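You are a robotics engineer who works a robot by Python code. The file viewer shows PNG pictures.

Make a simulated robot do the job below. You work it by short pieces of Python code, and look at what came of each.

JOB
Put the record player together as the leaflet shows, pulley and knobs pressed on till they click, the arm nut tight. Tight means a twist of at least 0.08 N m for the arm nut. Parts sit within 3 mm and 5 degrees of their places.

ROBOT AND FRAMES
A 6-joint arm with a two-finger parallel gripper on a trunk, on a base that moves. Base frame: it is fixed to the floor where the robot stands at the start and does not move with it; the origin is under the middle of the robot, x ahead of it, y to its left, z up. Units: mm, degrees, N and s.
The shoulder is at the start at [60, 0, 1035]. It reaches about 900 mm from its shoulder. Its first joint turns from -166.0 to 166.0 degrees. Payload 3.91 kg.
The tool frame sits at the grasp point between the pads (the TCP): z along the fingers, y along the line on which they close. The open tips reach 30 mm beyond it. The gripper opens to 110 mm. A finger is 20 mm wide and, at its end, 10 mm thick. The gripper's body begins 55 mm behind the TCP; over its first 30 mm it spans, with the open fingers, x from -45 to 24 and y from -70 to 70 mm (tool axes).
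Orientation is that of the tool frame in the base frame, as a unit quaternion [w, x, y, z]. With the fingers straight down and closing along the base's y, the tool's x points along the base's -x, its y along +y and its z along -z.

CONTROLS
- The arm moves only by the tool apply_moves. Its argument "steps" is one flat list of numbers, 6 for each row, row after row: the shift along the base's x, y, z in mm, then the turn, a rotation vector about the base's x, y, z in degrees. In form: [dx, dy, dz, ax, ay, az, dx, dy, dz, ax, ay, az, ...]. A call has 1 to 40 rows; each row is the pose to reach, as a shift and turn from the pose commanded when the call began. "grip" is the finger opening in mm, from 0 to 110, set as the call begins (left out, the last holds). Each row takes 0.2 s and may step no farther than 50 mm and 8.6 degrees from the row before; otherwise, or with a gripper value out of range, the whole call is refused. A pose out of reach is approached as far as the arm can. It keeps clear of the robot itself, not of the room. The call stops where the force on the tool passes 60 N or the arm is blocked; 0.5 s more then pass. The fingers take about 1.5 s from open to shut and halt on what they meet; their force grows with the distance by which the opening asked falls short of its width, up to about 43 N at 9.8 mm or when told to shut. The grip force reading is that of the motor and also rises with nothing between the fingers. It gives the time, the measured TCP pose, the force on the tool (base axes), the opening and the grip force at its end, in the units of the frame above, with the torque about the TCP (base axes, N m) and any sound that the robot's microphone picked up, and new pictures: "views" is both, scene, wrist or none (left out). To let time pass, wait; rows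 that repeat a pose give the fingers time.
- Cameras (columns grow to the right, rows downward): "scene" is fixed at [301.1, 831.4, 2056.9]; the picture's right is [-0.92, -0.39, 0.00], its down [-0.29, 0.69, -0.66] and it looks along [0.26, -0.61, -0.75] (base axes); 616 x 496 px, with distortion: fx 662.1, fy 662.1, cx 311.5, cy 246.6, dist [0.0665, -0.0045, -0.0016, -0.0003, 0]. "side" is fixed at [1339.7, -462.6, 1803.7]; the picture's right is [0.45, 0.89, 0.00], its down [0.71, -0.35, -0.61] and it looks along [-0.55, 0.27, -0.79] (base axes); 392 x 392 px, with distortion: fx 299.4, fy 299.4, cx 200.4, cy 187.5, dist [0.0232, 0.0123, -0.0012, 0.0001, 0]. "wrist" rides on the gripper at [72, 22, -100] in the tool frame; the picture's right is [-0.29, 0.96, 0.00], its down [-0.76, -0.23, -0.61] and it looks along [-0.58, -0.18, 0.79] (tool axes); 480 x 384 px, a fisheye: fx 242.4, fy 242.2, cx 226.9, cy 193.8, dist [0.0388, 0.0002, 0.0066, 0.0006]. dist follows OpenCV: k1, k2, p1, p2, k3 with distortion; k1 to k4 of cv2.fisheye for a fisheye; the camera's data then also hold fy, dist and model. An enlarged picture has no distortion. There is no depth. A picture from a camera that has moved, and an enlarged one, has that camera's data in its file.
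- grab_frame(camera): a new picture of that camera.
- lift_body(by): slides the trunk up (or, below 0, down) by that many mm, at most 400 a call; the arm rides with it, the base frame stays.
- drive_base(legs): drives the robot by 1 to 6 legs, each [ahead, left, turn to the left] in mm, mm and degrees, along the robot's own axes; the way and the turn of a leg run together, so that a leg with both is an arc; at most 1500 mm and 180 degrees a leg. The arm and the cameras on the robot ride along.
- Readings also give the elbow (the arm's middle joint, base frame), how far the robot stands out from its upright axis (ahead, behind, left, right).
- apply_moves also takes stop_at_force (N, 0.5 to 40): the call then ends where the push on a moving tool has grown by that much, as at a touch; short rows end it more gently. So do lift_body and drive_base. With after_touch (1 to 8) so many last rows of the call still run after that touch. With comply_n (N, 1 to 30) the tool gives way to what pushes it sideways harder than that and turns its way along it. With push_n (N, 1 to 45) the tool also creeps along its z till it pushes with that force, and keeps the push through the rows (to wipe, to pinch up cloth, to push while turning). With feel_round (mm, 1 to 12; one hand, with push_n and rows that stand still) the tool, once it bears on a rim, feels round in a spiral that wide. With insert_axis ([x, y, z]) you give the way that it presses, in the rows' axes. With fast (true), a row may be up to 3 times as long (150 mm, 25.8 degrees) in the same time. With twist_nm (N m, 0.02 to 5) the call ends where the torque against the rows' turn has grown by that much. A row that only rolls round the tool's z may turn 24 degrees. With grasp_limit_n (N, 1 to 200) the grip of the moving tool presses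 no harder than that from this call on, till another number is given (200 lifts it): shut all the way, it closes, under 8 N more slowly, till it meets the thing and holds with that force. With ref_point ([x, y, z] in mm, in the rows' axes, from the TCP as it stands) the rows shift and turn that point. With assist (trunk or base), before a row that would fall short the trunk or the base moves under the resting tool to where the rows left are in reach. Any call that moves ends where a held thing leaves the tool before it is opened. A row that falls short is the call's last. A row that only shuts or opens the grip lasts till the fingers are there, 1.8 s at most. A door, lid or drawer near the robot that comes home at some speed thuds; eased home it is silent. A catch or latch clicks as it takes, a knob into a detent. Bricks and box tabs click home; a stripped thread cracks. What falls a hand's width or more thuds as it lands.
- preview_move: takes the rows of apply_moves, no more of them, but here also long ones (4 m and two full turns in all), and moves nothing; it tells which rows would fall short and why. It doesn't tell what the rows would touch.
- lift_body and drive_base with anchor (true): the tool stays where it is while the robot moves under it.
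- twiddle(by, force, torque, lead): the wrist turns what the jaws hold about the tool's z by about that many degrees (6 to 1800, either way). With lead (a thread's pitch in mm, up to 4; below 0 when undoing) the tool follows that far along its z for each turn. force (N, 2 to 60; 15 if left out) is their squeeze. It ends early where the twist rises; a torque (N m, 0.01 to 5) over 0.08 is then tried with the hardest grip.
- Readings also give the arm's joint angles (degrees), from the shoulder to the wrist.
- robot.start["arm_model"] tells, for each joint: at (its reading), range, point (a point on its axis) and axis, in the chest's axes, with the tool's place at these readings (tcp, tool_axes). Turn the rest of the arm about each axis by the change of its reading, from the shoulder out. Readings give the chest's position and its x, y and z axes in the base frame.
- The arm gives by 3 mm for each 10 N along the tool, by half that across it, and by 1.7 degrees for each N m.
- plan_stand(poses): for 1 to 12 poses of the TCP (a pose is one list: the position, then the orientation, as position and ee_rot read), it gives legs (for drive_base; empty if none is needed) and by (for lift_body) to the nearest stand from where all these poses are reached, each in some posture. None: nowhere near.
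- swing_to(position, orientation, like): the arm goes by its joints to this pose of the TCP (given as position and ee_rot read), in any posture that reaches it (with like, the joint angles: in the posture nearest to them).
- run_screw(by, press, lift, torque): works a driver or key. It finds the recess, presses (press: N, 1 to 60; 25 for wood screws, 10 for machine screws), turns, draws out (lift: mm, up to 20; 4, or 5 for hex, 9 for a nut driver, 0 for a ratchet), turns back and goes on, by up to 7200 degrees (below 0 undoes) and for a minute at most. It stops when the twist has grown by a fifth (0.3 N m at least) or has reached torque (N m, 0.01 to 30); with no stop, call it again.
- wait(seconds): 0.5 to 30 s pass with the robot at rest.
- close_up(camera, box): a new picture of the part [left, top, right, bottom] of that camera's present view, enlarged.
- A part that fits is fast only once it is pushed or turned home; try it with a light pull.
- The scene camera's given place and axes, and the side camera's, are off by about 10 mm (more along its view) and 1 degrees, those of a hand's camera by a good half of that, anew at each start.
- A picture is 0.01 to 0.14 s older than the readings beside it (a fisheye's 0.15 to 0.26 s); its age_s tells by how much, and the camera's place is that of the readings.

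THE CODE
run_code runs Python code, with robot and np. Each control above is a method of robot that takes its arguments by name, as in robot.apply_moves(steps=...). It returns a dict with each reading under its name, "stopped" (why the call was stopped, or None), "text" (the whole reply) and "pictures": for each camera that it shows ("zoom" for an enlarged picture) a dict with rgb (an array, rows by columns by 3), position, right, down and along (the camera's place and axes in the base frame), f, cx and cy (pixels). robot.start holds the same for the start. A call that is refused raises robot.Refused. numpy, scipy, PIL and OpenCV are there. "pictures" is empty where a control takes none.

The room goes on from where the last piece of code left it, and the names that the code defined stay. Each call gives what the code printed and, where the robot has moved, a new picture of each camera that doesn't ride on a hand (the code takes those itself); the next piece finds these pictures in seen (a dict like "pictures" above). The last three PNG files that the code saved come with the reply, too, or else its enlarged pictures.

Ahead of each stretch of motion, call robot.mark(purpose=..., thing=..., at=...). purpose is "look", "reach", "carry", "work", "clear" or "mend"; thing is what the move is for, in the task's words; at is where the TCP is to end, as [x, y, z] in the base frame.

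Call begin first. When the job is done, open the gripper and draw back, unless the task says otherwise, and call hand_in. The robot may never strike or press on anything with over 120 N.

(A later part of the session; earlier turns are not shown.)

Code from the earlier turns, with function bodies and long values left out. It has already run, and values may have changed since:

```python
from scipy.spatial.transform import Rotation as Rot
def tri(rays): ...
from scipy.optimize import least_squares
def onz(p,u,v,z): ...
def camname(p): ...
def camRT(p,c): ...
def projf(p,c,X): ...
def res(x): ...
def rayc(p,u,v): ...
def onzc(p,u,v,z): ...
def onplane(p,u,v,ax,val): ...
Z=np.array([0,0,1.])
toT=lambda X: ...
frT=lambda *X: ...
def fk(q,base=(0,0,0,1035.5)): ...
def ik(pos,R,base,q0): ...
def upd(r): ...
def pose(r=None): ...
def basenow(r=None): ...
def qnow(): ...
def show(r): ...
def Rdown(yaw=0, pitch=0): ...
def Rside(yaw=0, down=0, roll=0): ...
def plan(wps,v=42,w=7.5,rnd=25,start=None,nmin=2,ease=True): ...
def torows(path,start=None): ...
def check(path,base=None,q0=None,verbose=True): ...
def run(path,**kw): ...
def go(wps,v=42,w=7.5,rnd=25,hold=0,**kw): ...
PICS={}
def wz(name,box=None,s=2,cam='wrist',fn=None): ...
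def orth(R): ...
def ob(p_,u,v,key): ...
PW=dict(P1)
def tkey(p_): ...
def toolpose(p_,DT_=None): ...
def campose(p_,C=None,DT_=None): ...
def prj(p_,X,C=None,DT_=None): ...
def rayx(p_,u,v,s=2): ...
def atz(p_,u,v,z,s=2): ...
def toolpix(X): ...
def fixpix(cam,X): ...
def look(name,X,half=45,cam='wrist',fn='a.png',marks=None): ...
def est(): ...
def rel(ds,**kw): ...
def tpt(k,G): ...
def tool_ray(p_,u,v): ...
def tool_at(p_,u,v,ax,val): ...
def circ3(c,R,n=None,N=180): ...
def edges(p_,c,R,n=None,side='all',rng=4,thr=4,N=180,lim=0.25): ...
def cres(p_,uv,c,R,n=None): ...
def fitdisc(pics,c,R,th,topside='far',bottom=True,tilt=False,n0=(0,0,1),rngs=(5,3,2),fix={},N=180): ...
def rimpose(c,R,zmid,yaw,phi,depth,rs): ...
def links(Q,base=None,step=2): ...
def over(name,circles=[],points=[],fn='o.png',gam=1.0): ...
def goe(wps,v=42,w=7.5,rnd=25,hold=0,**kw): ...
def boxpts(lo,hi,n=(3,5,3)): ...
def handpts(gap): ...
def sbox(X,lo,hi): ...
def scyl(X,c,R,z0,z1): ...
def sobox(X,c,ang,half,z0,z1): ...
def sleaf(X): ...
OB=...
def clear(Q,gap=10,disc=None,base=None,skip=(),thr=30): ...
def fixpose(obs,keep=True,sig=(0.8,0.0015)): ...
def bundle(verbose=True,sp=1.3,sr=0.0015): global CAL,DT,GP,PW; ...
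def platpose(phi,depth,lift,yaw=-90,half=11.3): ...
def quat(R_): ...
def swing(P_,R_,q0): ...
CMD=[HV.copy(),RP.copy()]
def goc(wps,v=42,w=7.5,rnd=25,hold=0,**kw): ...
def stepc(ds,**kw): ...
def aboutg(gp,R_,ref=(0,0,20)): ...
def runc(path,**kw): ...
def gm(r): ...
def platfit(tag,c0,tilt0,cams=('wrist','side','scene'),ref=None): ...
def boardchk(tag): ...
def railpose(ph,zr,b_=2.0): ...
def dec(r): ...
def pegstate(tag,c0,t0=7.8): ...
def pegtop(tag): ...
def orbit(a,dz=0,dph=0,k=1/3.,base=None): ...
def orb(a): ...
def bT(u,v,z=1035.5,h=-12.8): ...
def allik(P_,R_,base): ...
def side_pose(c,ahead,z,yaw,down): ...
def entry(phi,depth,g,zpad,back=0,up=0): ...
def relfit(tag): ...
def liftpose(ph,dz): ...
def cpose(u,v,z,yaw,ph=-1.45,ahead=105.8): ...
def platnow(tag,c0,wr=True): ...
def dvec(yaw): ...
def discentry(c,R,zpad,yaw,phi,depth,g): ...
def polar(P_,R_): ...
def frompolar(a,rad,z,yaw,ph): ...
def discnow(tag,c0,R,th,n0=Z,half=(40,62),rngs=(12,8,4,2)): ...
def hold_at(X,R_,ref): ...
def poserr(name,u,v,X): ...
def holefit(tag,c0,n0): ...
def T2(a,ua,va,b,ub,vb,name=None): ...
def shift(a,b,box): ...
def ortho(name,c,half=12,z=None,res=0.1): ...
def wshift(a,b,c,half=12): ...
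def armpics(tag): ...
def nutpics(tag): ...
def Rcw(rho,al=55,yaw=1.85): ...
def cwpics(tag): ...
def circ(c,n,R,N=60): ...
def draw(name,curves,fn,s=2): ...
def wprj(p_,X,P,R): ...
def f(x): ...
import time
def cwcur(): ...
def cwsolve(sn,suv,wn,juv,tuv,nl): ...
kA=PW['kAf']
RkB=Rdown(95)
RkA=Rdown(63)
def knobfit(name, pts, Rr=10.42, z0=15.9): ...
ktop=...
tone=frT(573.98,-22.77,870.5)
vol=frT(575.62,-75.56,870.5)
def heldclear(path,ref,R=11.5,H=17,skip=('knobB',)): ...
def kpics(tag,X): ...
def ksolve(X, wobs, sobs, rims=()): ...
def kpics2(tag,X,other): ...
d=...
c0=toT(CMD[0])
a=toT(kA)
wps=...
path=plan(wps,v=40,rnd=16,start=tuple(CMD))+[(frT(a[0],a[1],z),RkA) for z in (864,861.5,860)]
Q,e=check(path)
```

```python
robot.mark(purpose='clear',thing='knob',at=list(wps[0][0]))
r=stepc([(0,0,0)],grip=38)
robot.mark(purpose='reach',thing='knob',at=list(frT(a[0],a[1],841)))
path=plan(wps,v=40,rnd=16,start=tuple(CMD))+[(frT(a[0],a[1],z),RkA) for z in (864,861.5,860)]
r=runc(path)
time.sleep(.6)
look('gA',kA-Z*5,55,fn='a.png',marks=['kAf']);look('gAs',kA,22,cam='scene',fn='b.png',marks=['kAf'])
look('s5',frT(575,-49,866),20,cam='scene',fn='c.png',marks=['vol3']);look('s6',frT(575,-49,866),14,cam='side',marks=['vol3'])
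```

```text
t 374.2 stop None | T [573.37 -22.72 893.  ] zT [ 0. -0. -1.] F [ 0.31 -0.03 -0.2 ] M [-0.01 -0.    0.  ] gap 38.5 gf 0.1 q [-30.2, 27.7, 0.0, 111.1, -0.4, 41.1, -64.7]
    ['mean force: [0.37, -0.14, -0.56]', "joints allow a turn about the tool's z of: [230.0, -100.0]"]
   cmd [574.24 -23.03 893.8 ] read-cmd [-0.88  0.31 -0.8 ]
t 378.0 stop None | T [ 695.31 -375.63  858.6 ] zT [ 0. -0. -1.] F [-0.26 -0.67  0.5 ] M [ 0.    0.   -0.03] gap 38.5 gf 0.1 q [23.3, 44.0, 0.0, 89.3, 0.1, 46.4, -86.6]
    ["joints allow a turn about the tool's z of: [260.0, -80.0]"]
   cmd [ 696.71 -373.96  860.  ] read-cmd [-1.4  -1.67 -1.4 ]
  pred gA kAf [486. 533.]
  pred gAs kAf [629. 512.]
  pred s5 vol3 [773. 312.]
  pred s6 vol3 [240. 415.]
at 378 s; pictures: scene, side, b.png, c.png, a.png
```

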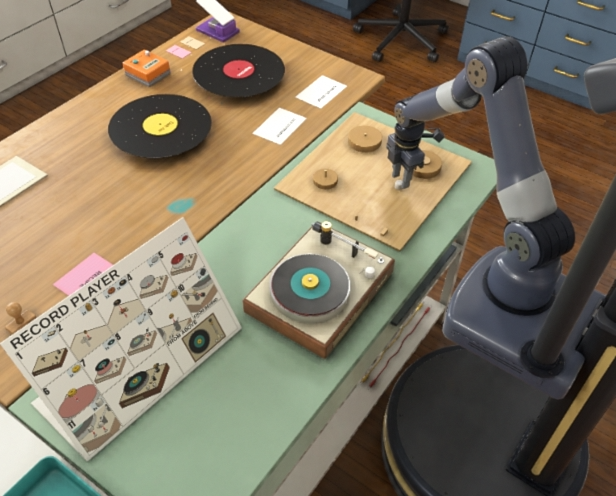

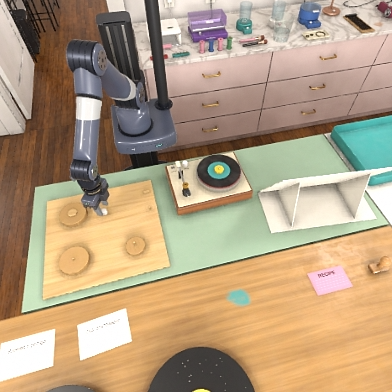

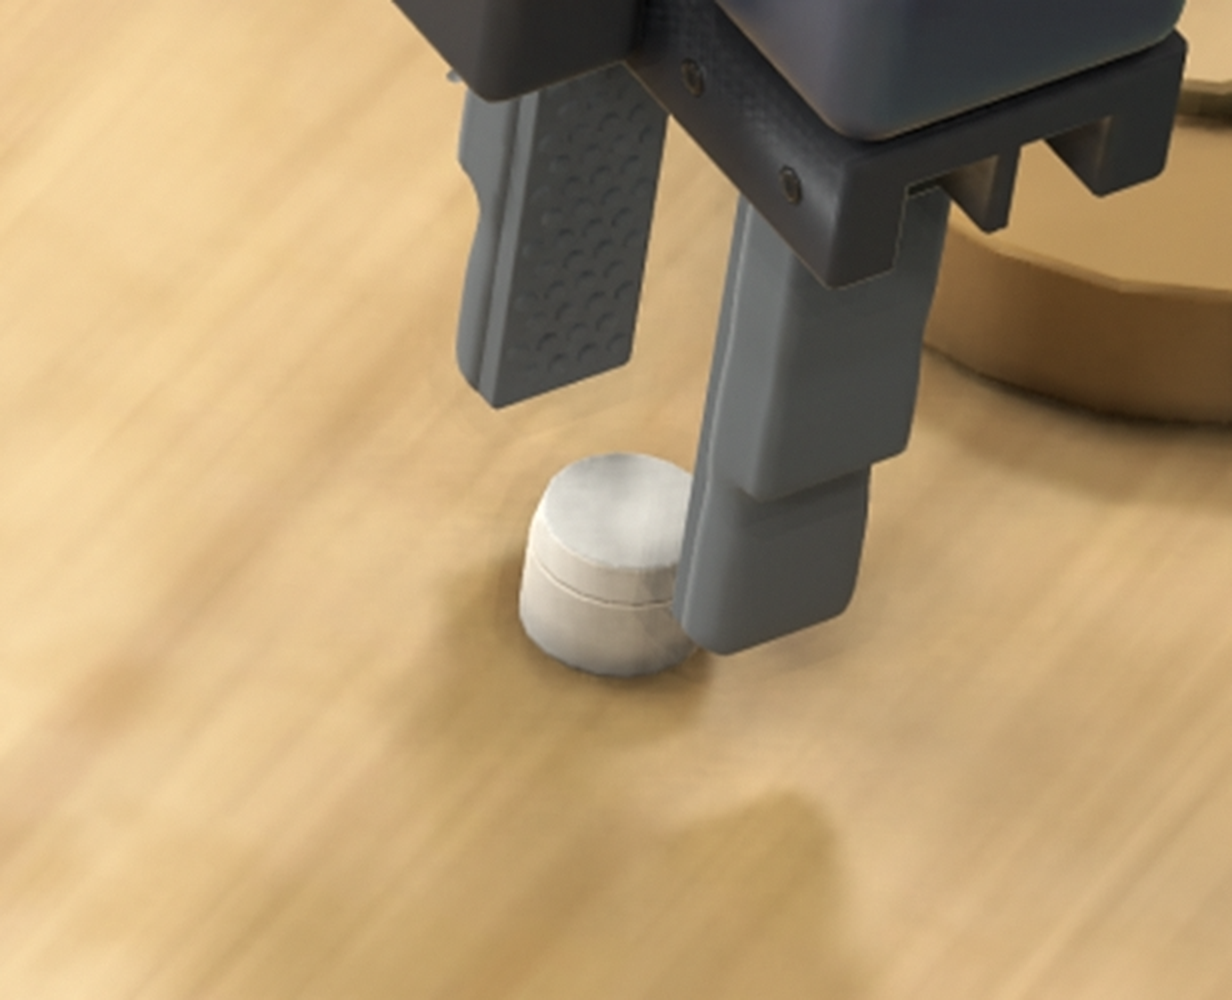

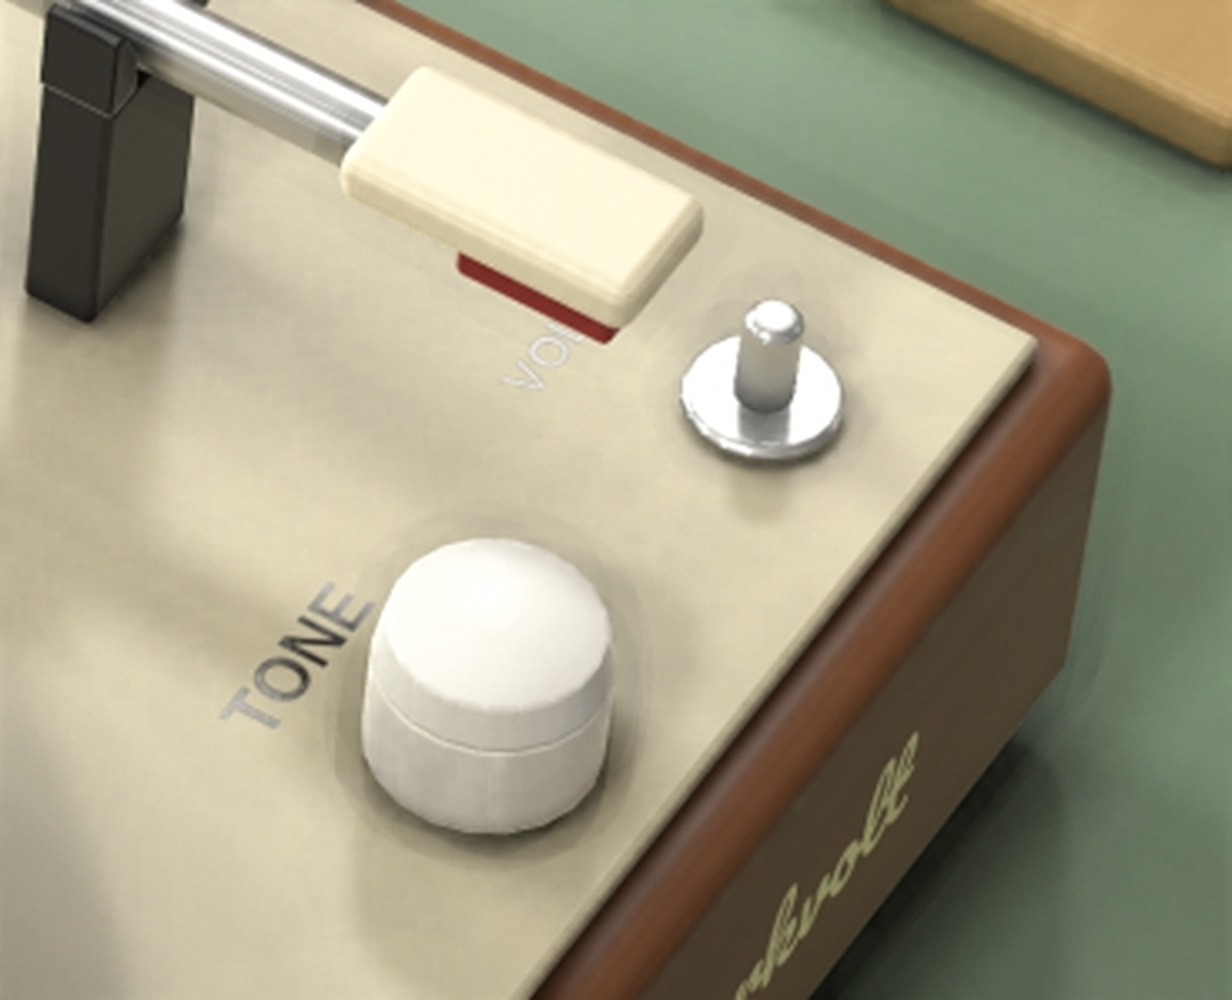

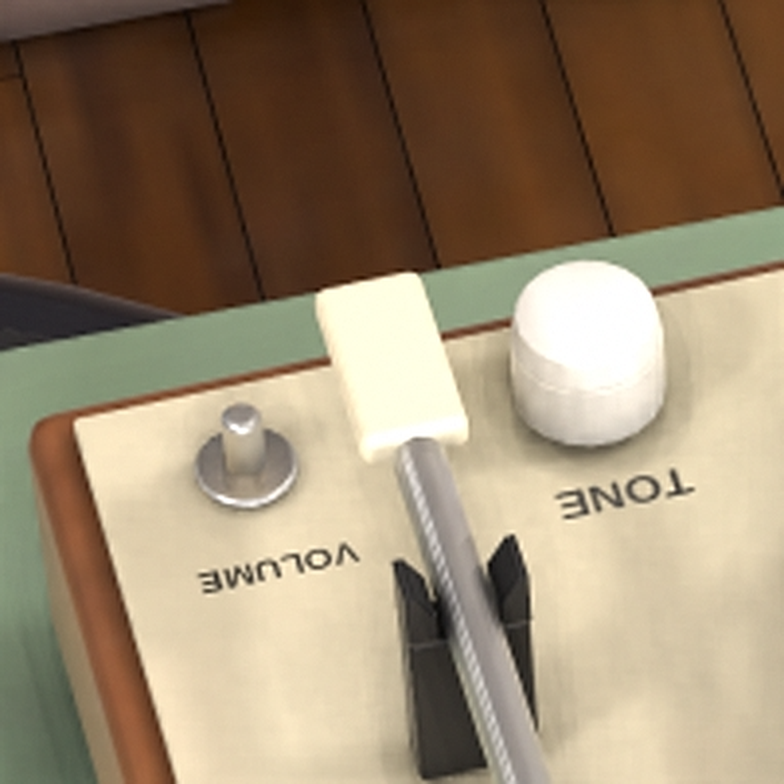

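```python
c,R_,th,nv=fitdisc(['s5','s6'],tone+Z*5.7,10.42,17,topside='far',bottom=False,rngs=(6,4,2))
draw('gA',[(circ(kA,Z,10.42),(0,0,255))],'a.png')
```

```text
disc c [573.78 -22.5  876.67] R 10.41 th 17.00 n [0.0, -0.0, 1.0] npts [87, 87] med 0.04
at 378 s; pictures: a.png
```

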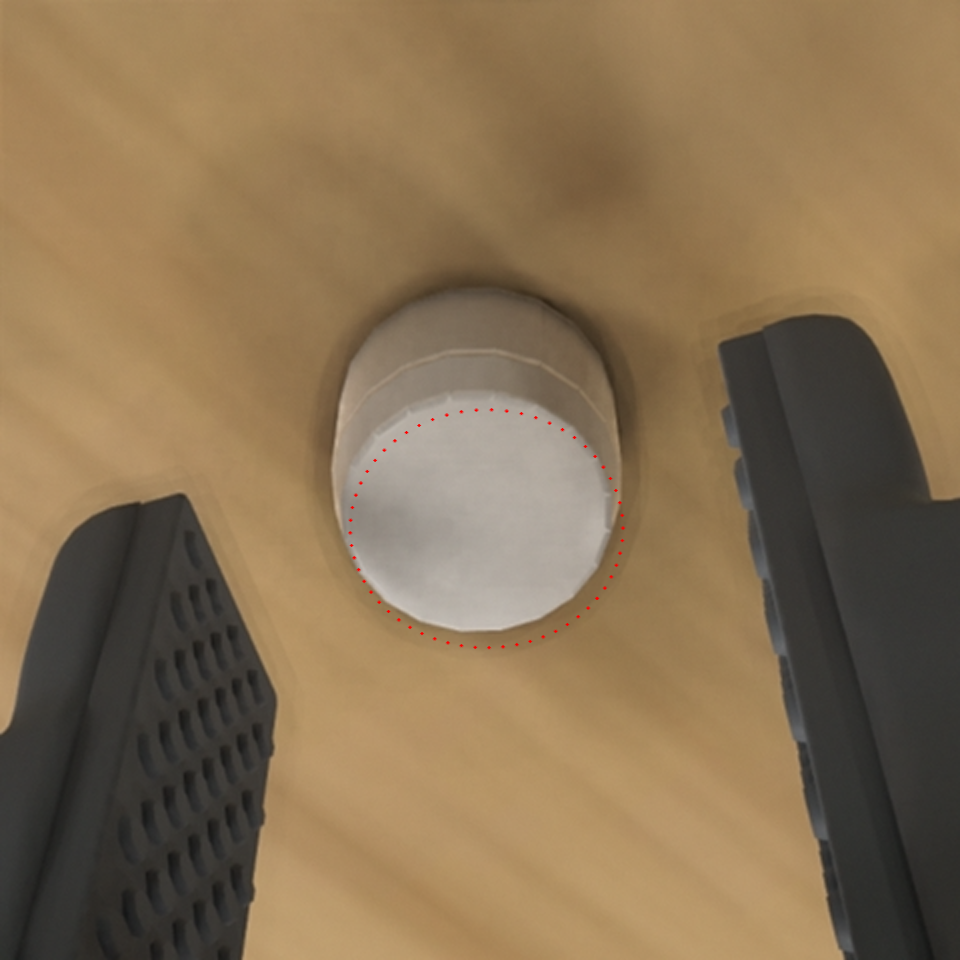

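```python
k=tool_at('gA',478,514,2,33.8);off=toT(RkA@np.array([k[0],k[1],0]));print(k,off)
r=stepc([(off[0]*.8,off[1]*.8,-z) for z in (4,10,15,17.6,18.3)],stop_at_force=5)
r=stepc([(0,0,0)],grip=0)
time.sleep(.6)
look('hA',kA-Z*5,45,fn='a.png',marks=['kAf']);look('hAs',kA,16,cam='scene',fn='b.png',marks=['kAf'])
```

```text
[-0.7  -0.64 33.8 ] [0.89 0.34 0.  ]
t 379.3 stop None | T [ 696.06 -375.77  842.7 ] zT [ 0. -0. -1.] F [-0.53  0.09  0.3 ] M [-0.    0.01 -0.01] gap 38.5 gf 0.1 q [23.2, 46.2, 0.0, 89.4, 0.1, 44.2, -86.6]
    ["joints allow a turn about the tool's z of: [260.0, -80.0]"]
   cmd [ 697.42 -373.69  841.7 ] read-cmd [-1.36 -2.08  1.  ]
t 380.1 stop None | T [ 696.1  -375.46  843.  ] zT [ 0.  0. -1.] F [0.46 0.71 0.6 ] M [0.01 0.01 0.02] gap 21.9 gf 43.2 q [23.2, 46.2, 0.0, 89.3, 0.1, 44.3, -86.6]
    ['mean force: [0.02, 0.17, 0.59]', "joints allow a turn about the tool's z of: [260.0, -80.0]"]
   cmd [ 697.42 -373.69  841.7 ] read-cmd [-1.32 -1.77  1.3 ]
  pred hA kAf [484. 539.]
  pred hAs kAf [633. 516.]
at 380 s; pictures: scene, side, a.png, b.png
```

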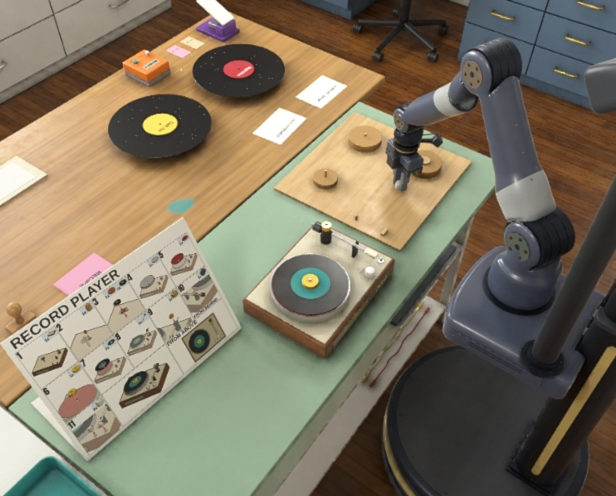

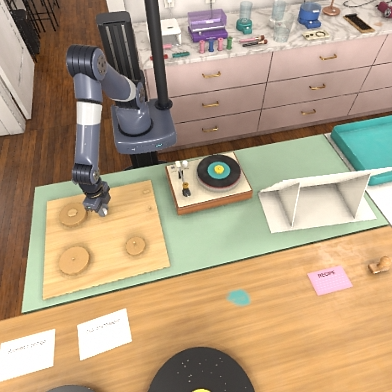

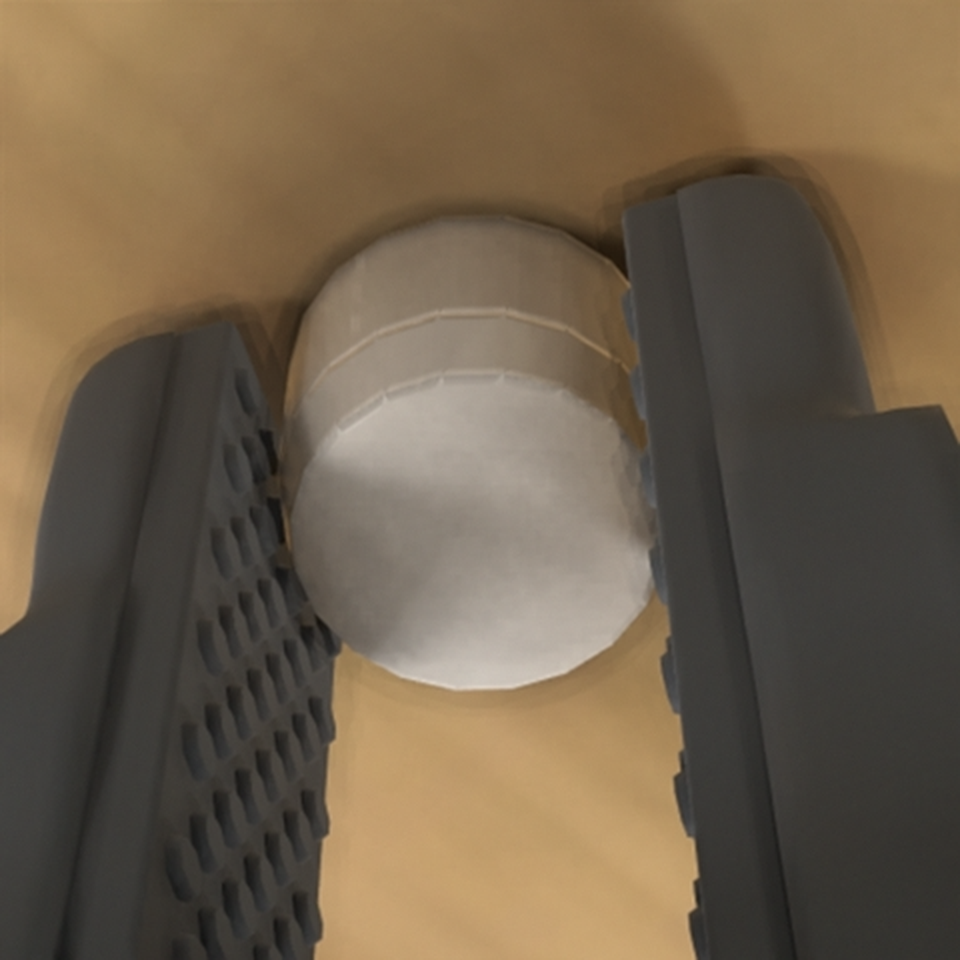

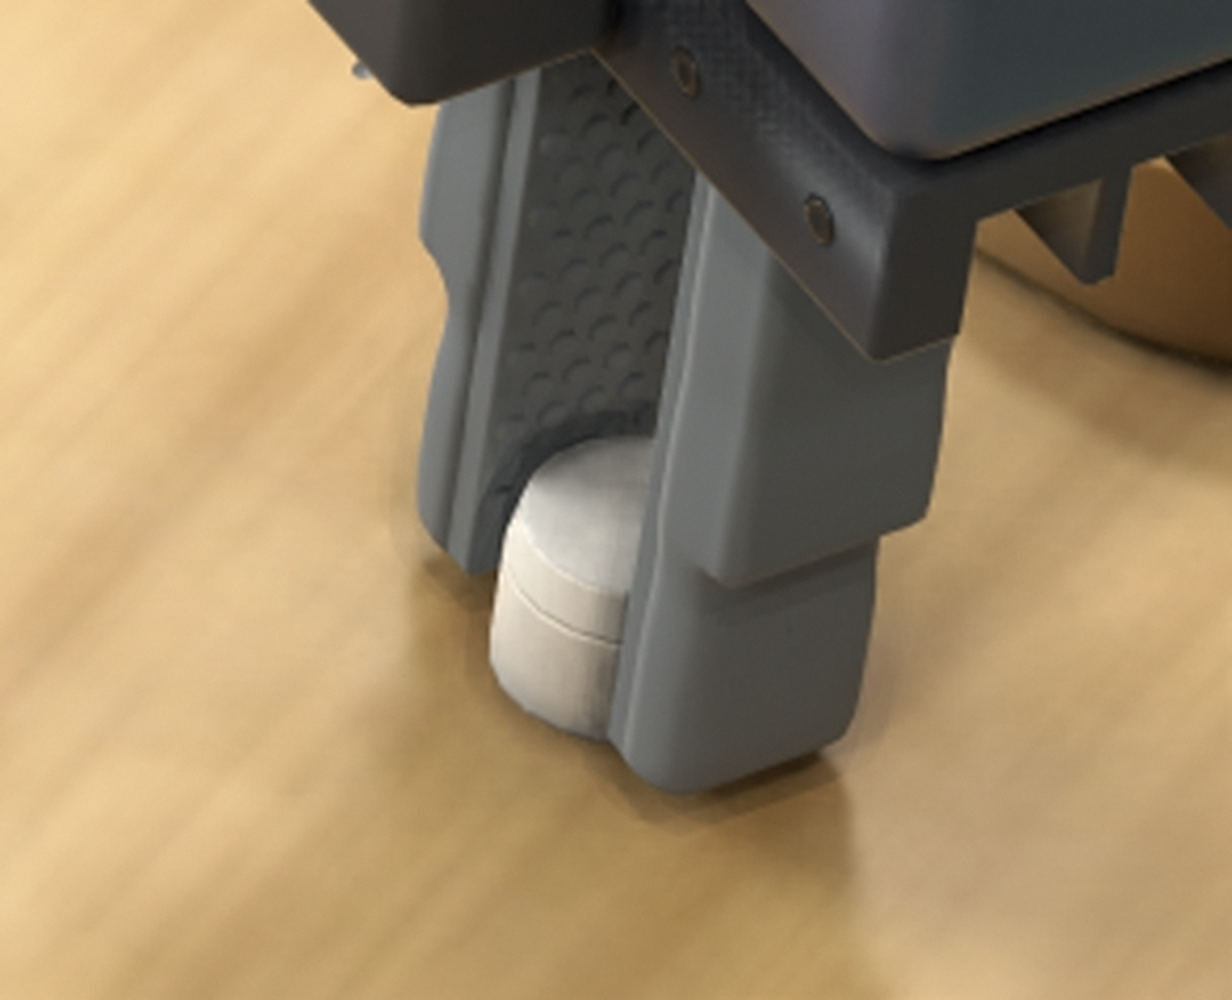

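```python
ktop=knobfit('hA',[(441,377),(503,376),(384,395),(336,428),(562,391),(611,418),(293,545),(312,606),(350,647),(402,676),(458,689),(513,688),(566,673),(612,643),(645,603)],z0=16.8)
kbot=ktop+[0,0,17.0];print(np.hypot(*(tool_at('hA',472,214,2,kbot[2])[:2]-ktop[:2])))
hp=hold_at(vol+Z*3,RkA,kbot);h=toT(hp[0]);c0=toT(CMD[0]);print(h)
wps=[(frT(c0[0],c0[1],878),RkA),(frT(665,-300,920),RkA),(frT(585,-150,925),RkA),(frT(h[0]-3,h[1]-20,h[2]+6),RkA)]
path=[(CMD[0]+Z*3,RkA)]+plan(wps,v=38,rnd=18,start=(CMD[0]+Z*3,RkA))+[(hp[0]+frT(-a_*.2,-a_,z),RkA) for a_,z in ((13,3.5),(7.5,2),(4,1),(2,.5))]
OB.pop('knobA',None)
Q,e=check(path);clear(Q,gap=23,thr=25);heldclear(path,kbot)
for p_,_ in path[-8:]: print(toT(p_))
```

```text
top in tool [-1.02 -0.02 16.64] [ 0.02 -0.05  0.04  0.07 -0.06  0.05 -0.08  0.03 -0.02 -0.03 -0.01  0.05  0.08 -0.   -0.07 -0.02 -0.  ]
11.462935571547236
[575.14 -76.46 907.14]
rows 16 ik err 0.0 qmin [-22.  20.  89.   0.  42. -86.] qmax [ 23.  46. 116.   0.  50. -42.] end [-22.  23. 115.   0.  42. -42.] maxstep 6.0
clearances {('fing', 'table'): (13.7, 0), ('fing', 'board'): (6.7, 0), ('fing', 'shafts'): (6.7, 15), ('fing', 'tonearm'): (9.0, 15), ('fing', 'plinth'): (19.6, 15)}
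held {'table': (10.1, 0), 'board': (3.1, 0), 'plinth': (16.0, 15), 'shafts': (3.0, 15), 'tonearm': (2.3, 15)}
[ 597.38 -173.21  924.23]
[ 582.84 -139.72  922.45]
[ 574.88 -107.91  915.68]
[572.14 -96.46 913.14]
[572.54 -89.46 910.64]
[573.64 -83.96 909.14]
[574.34 -80.46 908.14]
[574.74 -78.46 907.64]
at 380 s; pictures: none, as the robot has not moved
```

```python
robot.mark(purpose='carry',thing='knob',at=list(hp[0]))
path=[(CMD[0]+Z*3,RkA)]+plan(wps,v=38,rnd=18,start=(CMD[0]+Z*3,RkA))+[(hp[0]+frT(-a_*.2,-a_,z),RkA) for a_,z in ((13,3.5),(7.5,2),(4,1),(2.2,.3))]
r=runc(path)
time.sleep(.6)
P_,R_=pose();kb=P_+R_@kbot;kt=P_+R_@ktop
cur=[(circ(vol-Z*11.5,Z,8),(0,0,255)),(circ(vol,Z,3,24),(0,0,255)),(circ(kb,R_[:,2],11.5),(0,200,0)),(circ(kt,R_[:,2],10.42),(0,200,0))]
look('v1s',vol+Z*8,14,cam='scene');look('v1t',vol+Z*8,11,cam='side');look('v1',vol-Z*5+frT(0,-8,0),62,marks=['deckc','hc'])
for n,fn in (('v1','a.png'),('v1s','b.png'),('v1t','c.png')): draw(n,cur,fn)
```

```text
t 383.7 stop None | T [574.33 -78.2  907.3 ] zT [ 0.  0. -1.] F [0.33 0.38 0.5 ] M [-0.02  0.01  0.04] gap 21.9 gf 43.2 q [-21.3, 23.0, 0.0, 114.9, -0.1, 42.0, -41.9]
    ["joints allow a turn about the tool's z of: [210.0, -130.0]"]
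   cmd [574.7  -78.66 907.44] read-cmd [-0.36  0.47 -0.14]
  pred v1 deckc [506. 234.]
  pred v1 hc [633. 878.]
at 384 s; pictures: scene, side, a.png, b.png, c.png
```

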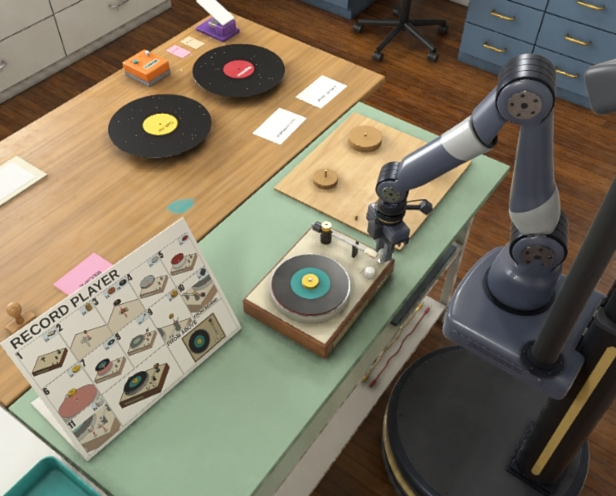

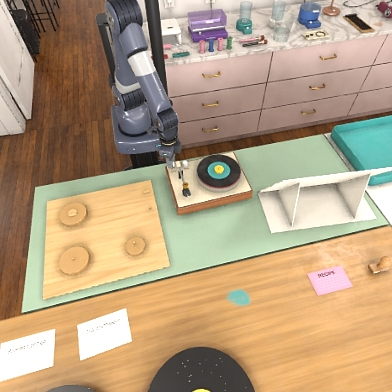

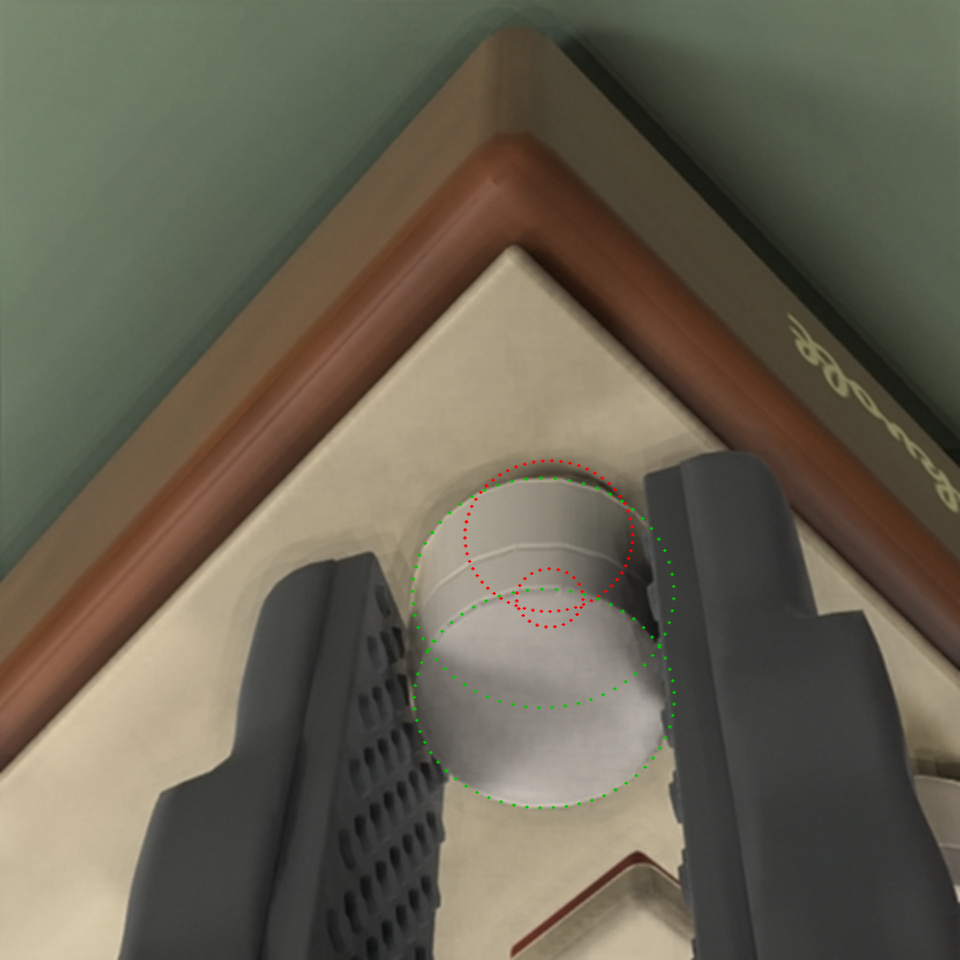

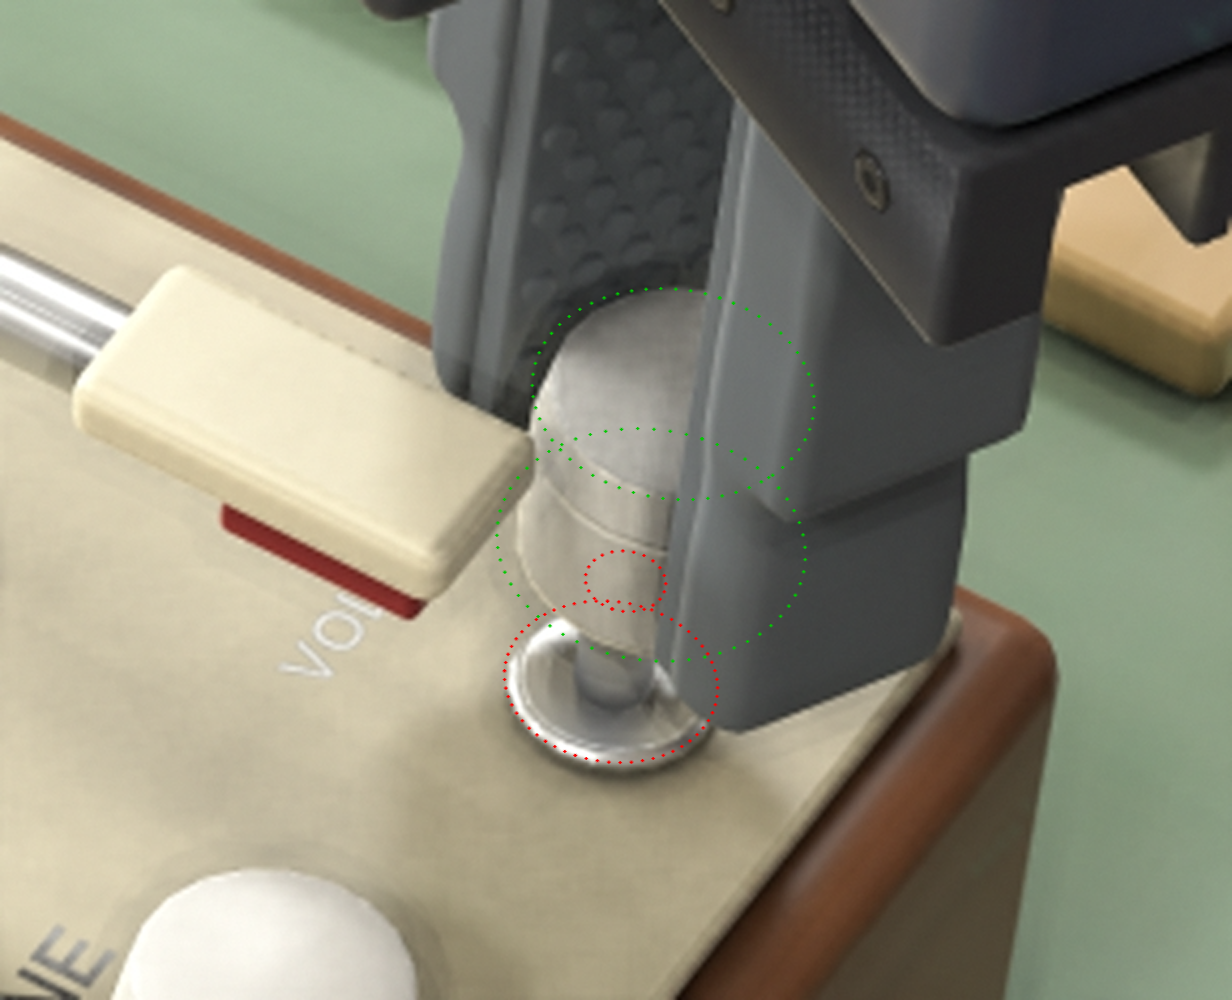

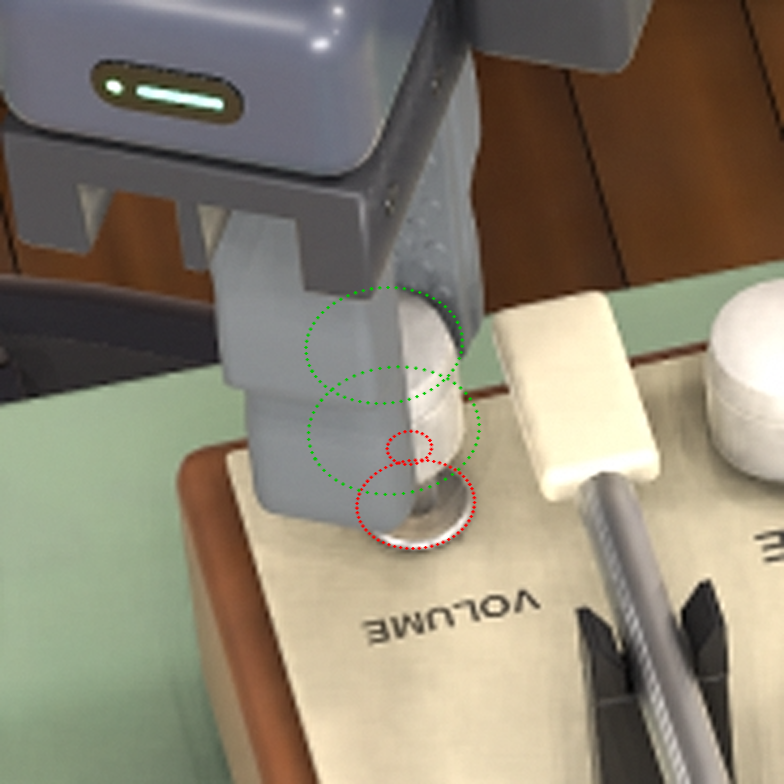

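```python
def ksolve2(X,wobs,hr):
    P0,R0_=pose()
    def f(x):
        P=P0+x[:3];R=Rot.from_rotvec(np.radians(x[3:6])).as_matrix()@R0_
        o=[(wprj(PICS[n],W,P,R)-uv)/sg for n,W,uv,sg in wobs]
        for n,tp,Rr,uvs,sg in hr:
            c=P+R@tp
            for u,v in uvs:
                o_,d_=rayx(n,u,v);Y=o_+d_*((c-o_)@R[:,2])/(d_@R[:,2]);o.append([(np.linalg.norm(Y-c)-Rr)/sg])
        o.append(x[:3]/1.5);o.append(x[3:6]/.3)
        return np.concatenate(o)
    s=least_squares(f,np.zeros(6),loss='soft_l1');x=s.x;print('dp',toT(x[:3]),'dr',toT(x[3:6]),'res',s.fun.round(1))
    P=P0+x[:3];R=Rot.from_rotvec(np.radians(x[3:6])).as_matrix()@R0_
    d=toT(P+R@kbot-X);print('knob bottom minus shaft top',d,'true-cmd',toT(P-CMD[0]))
    return d,P,R
d,P,R=ksolve2(vol,[('v1',PW['deckc']+frT(.2,.2,0),[512,246],3)],
 [('v1s',ktop,10.42,[(548,380),(553,420),(575,458),(620,486),(665,496),(690,290),(620,302),(570,340)],.3),
  ('v1s',kbot,11.45,[(521,560),(545,605),(590,638),(640,654)],.3),
  ('v1t',ktop,10.42,[(402,290),(430,305),(447,335),(441,372),(410,395)],.4),('v1t',kbot,11.45,[(463,440),(445,470),(418,484)],.4)])
cur=[(circ(P+R@kbot,R[:,2],11.45),(0,200,0)),(circ(P+R@ktop,R[:,2],10.42),(0,200,0))]
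for n,fn in (('v1s','b.png'),('v1t','c.png')): draw(n,cur,fn)
```

```text
dp [-0.89 -1.19 -0.68] dr [-0.19 -0.04  0.09] res [-0.6  3.7  0.5  1.   2.1  1.3 -0.3 -0.2 -0.8 -1.2 -0.6 -0.1 -0.3 -0.9  0.1 -0.6 -1.4  0.  -0.  -1.1 -0.4 -1.1 -0.7 -0.6 -0.5 -0.6  0.   0.3]
knob bottom minus shaft top [-1.67 -3.03  2.48] true-cmd [-1.25 -0.72 -0.82]
at 384 s; pictures: b.png, c.png
```

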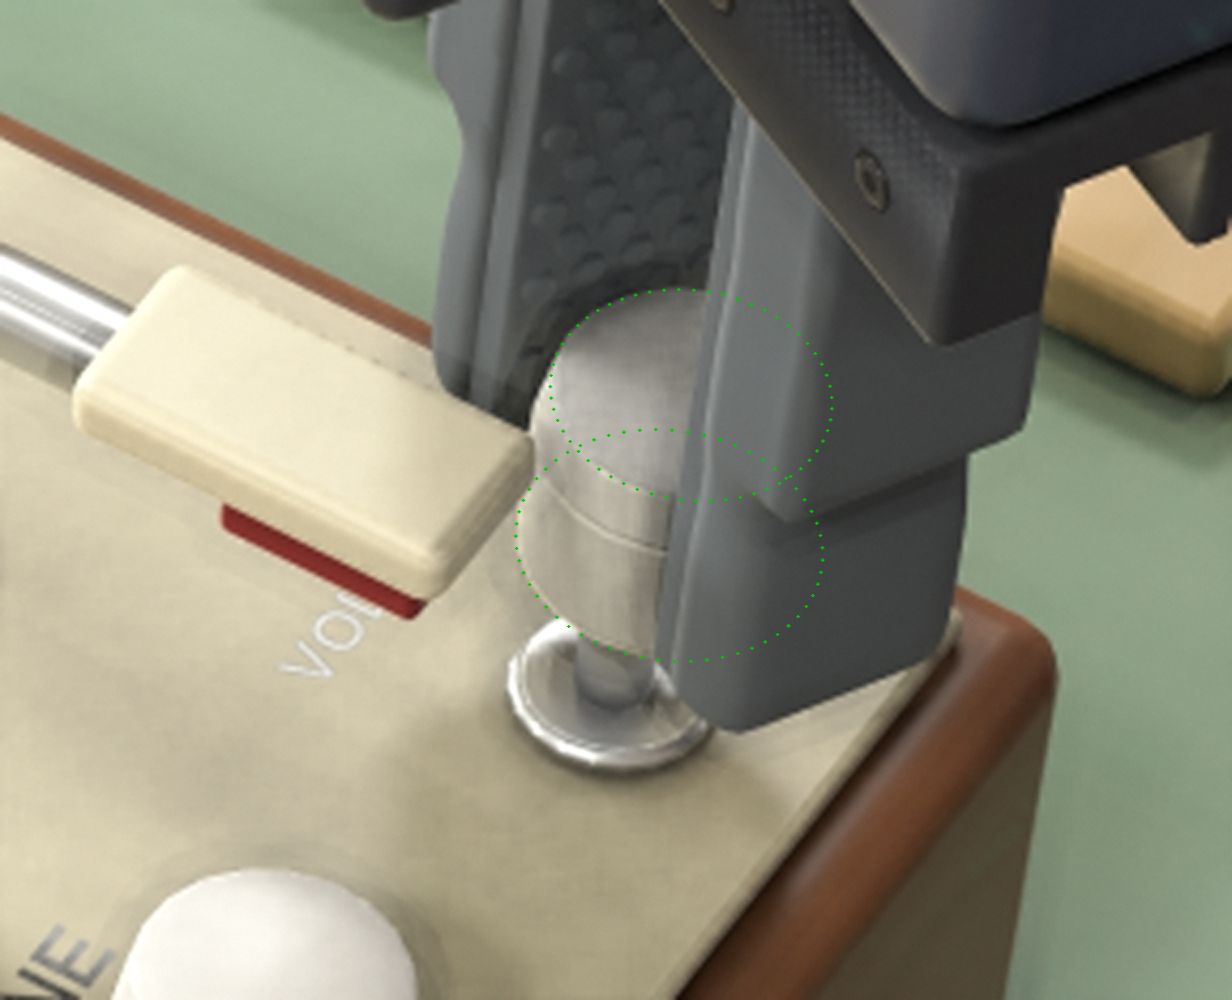

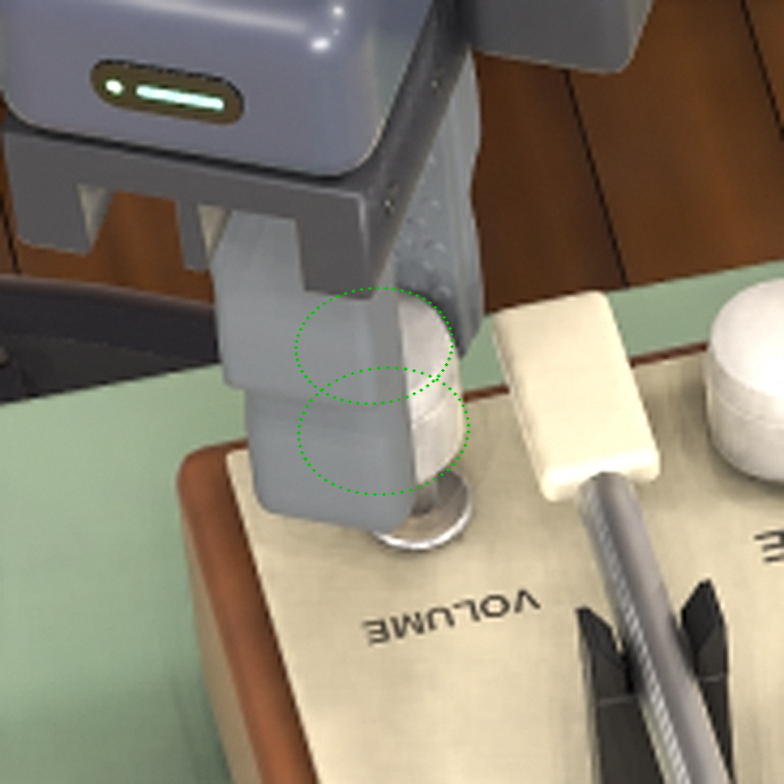

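```python
r=stepc([(.5,1.4,-.3),(1.0,2.7,-.7),(1.2,3.2,-1.0)],stop_at_force=3)
time.sleep(.6)
ideal=vol+Z*1.5
cur=[(circ(ideal,Z,11.45),(0,200,0)),(circ(ideal+Z*17,Z,10.42),(0,200,0))]
look('v2s',vol+Z*8,14,cam='scene');look('v2t',vol+Z*8,11,cam='side');look('v2',vol-Z*5+frT(0,-8,0),45,marks=['deckc','hc'])
for n,fn in (('v2s','b.png'),('v2t','c.png')): draw(n,cur,fn)
draw('v2',[(circ(vol-Z*13.3,Z,7.9),(0,0,255))],'a.png')
```

```text
t 384.6 stop None | T [575.21 -76.57 906.6 ] zT [ 0. -0. -1.] F [-0.39  0.84  0.1 ] M [-0.01 -0.01  0.02] gap 21.9 gf 42.7 q [-21.7, 23.4, 0.0, 114.6, -0.2, 42.0, -41.5]
    ["joints allow a turn about the tool's z of: [210.0, -130.0]"]
   cmd [575.9  -75.46 906.44] read-cmd [-0.69 -1.11  0.16]
  pred v2 deckc [516. 110.]
  pred v2 hc [ 695. 1026.]
at 385 s; pictures: scene, side, b.png, c.png, a.png
```

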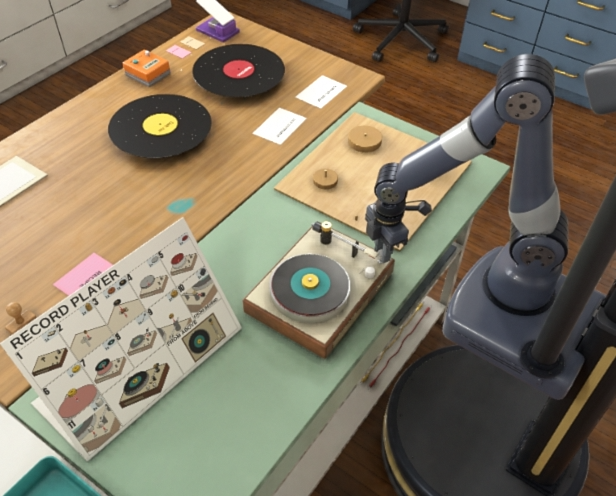

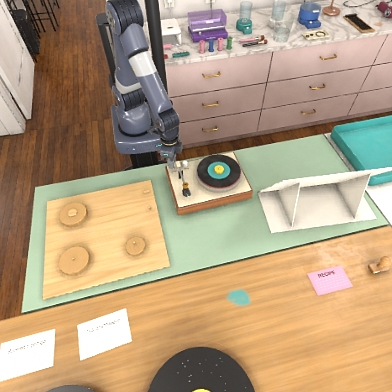

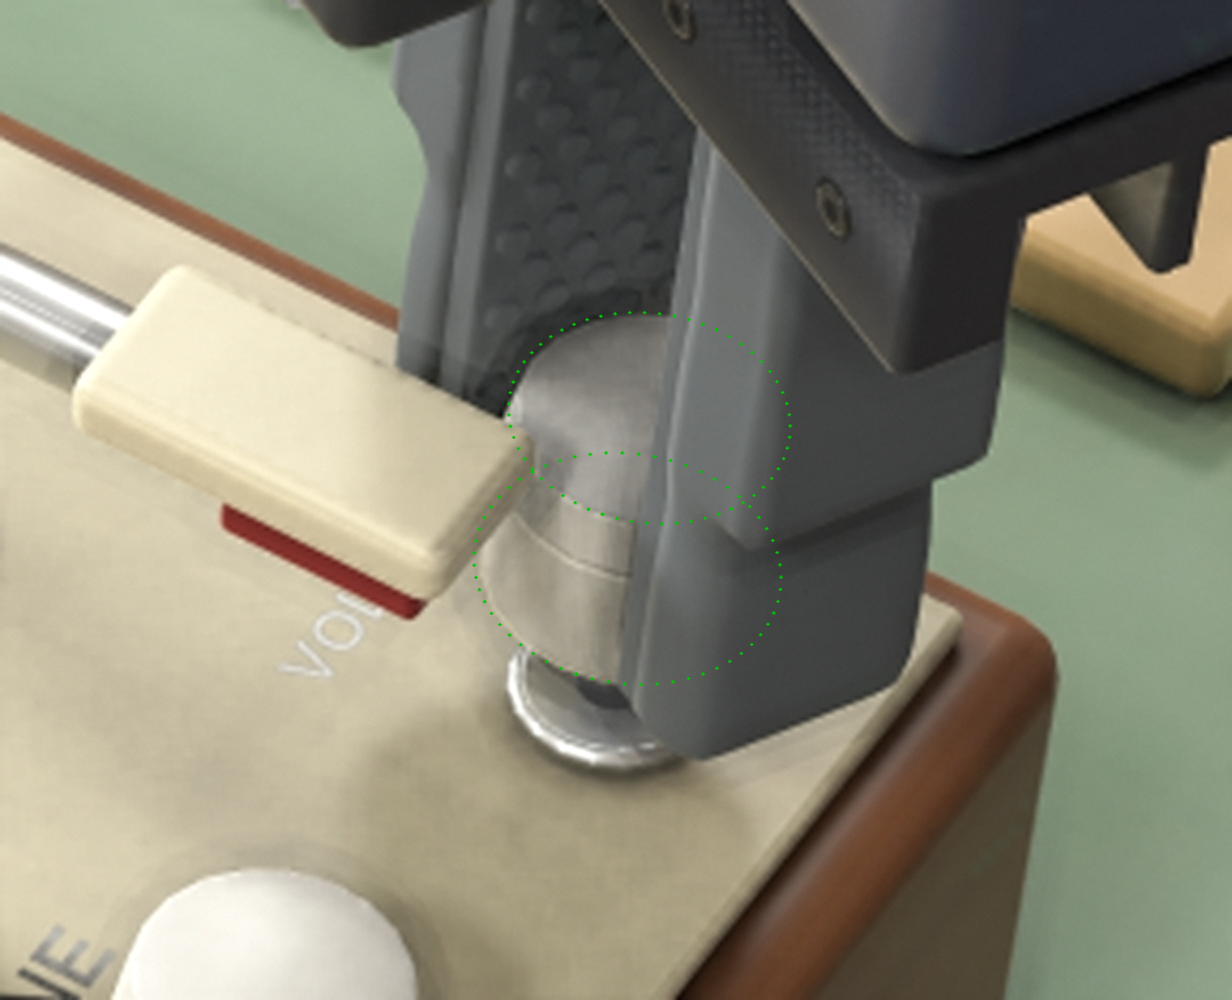

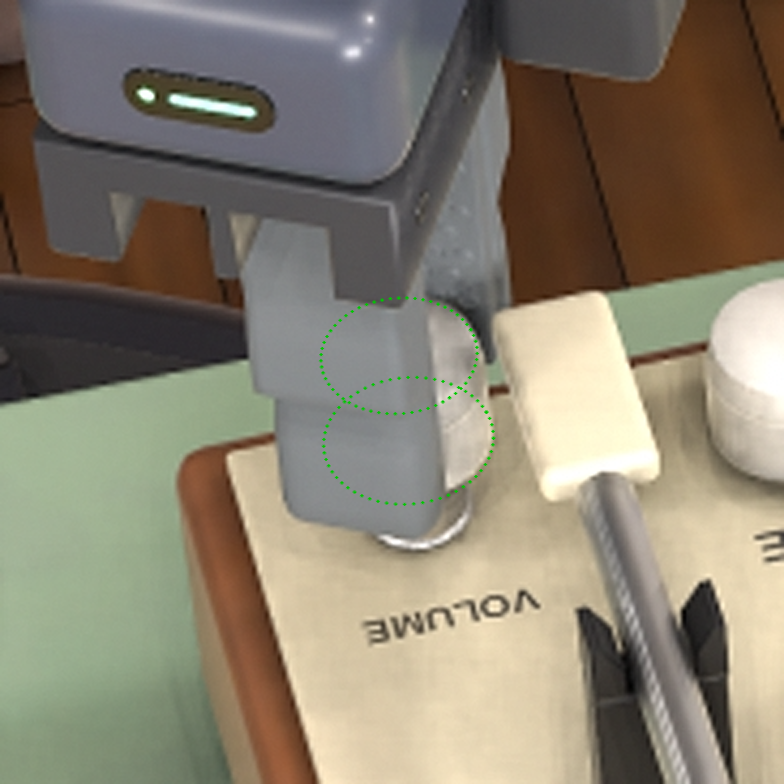

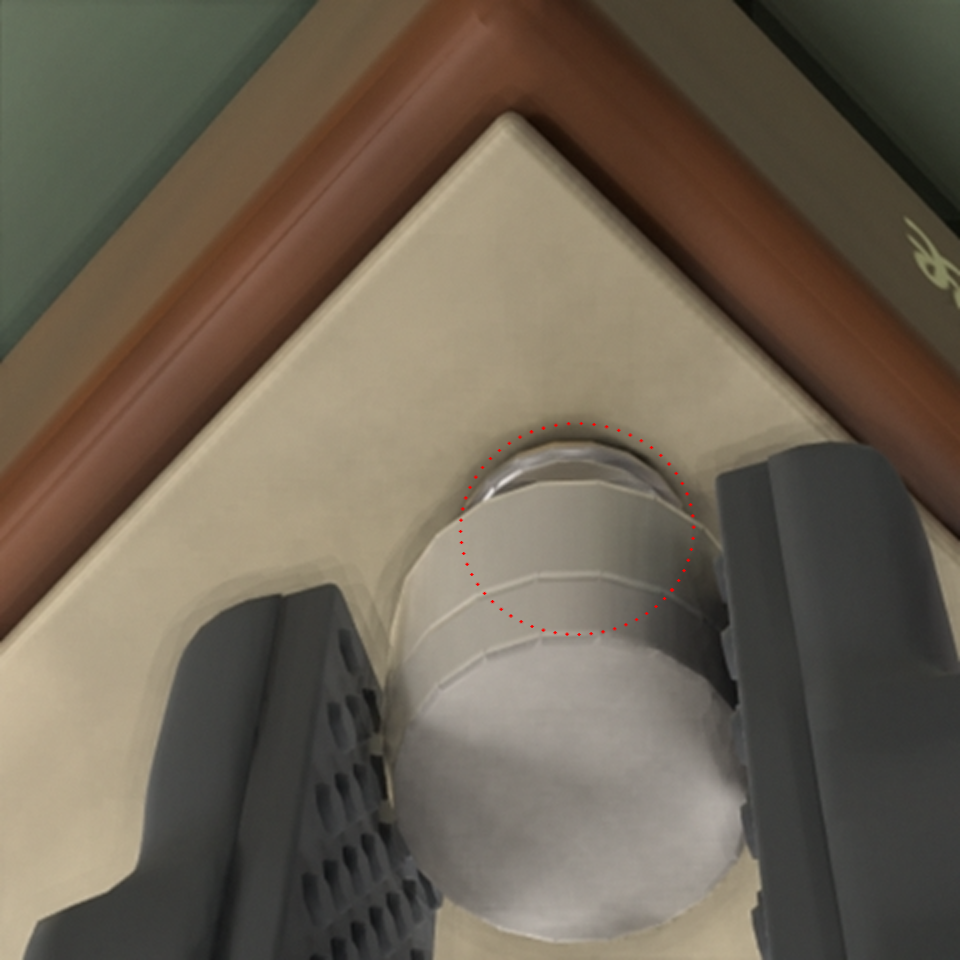

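```python
robot.mark(purpose='work',thing='knob',at=list(CMD[0]-Z*13))
r=stepc([(.2,0,-z) for z in (.6,1.6,2.8,4,5.2,6.4,7.6,8.8,10,11,12,13,14,15,15.7)],stop_at_force=6)
time.sleep(.5)
look('v3s',vol,14,cam='scene',fn='b.png');look('v3w',vol,45,fn='a.png')
```

```text
t 388.3 stop stopped in row 15: the force on the tool changed by as much as was asked; the commanded pose now lies on the row's line, as far along as the tool got | T [573.94 -75.01 893.5 ] zT [ 0. -0. -1.] F [-0.41 -2.34  1.2 ] M [-0.02  0.08  0.  ] gap 21.9 gf 42.9 q [-21.8, 25.4, 0.0, 114.9, -0.2, 39.6, -41.4]
    ["joints allow a turn about the tool's z of: [210.0, -130.0]", 'heard: snap', "stopped in row 15: the force on the tool changed by as much as was asked; the commanded pose now lies on the row's line, as far along as the tool got"]
   cmd [573.94 -75.01 893.5 ] read-cmd [0. 0. 0.]
at 388 s; pictures: scene, side, b.png, a.png
```

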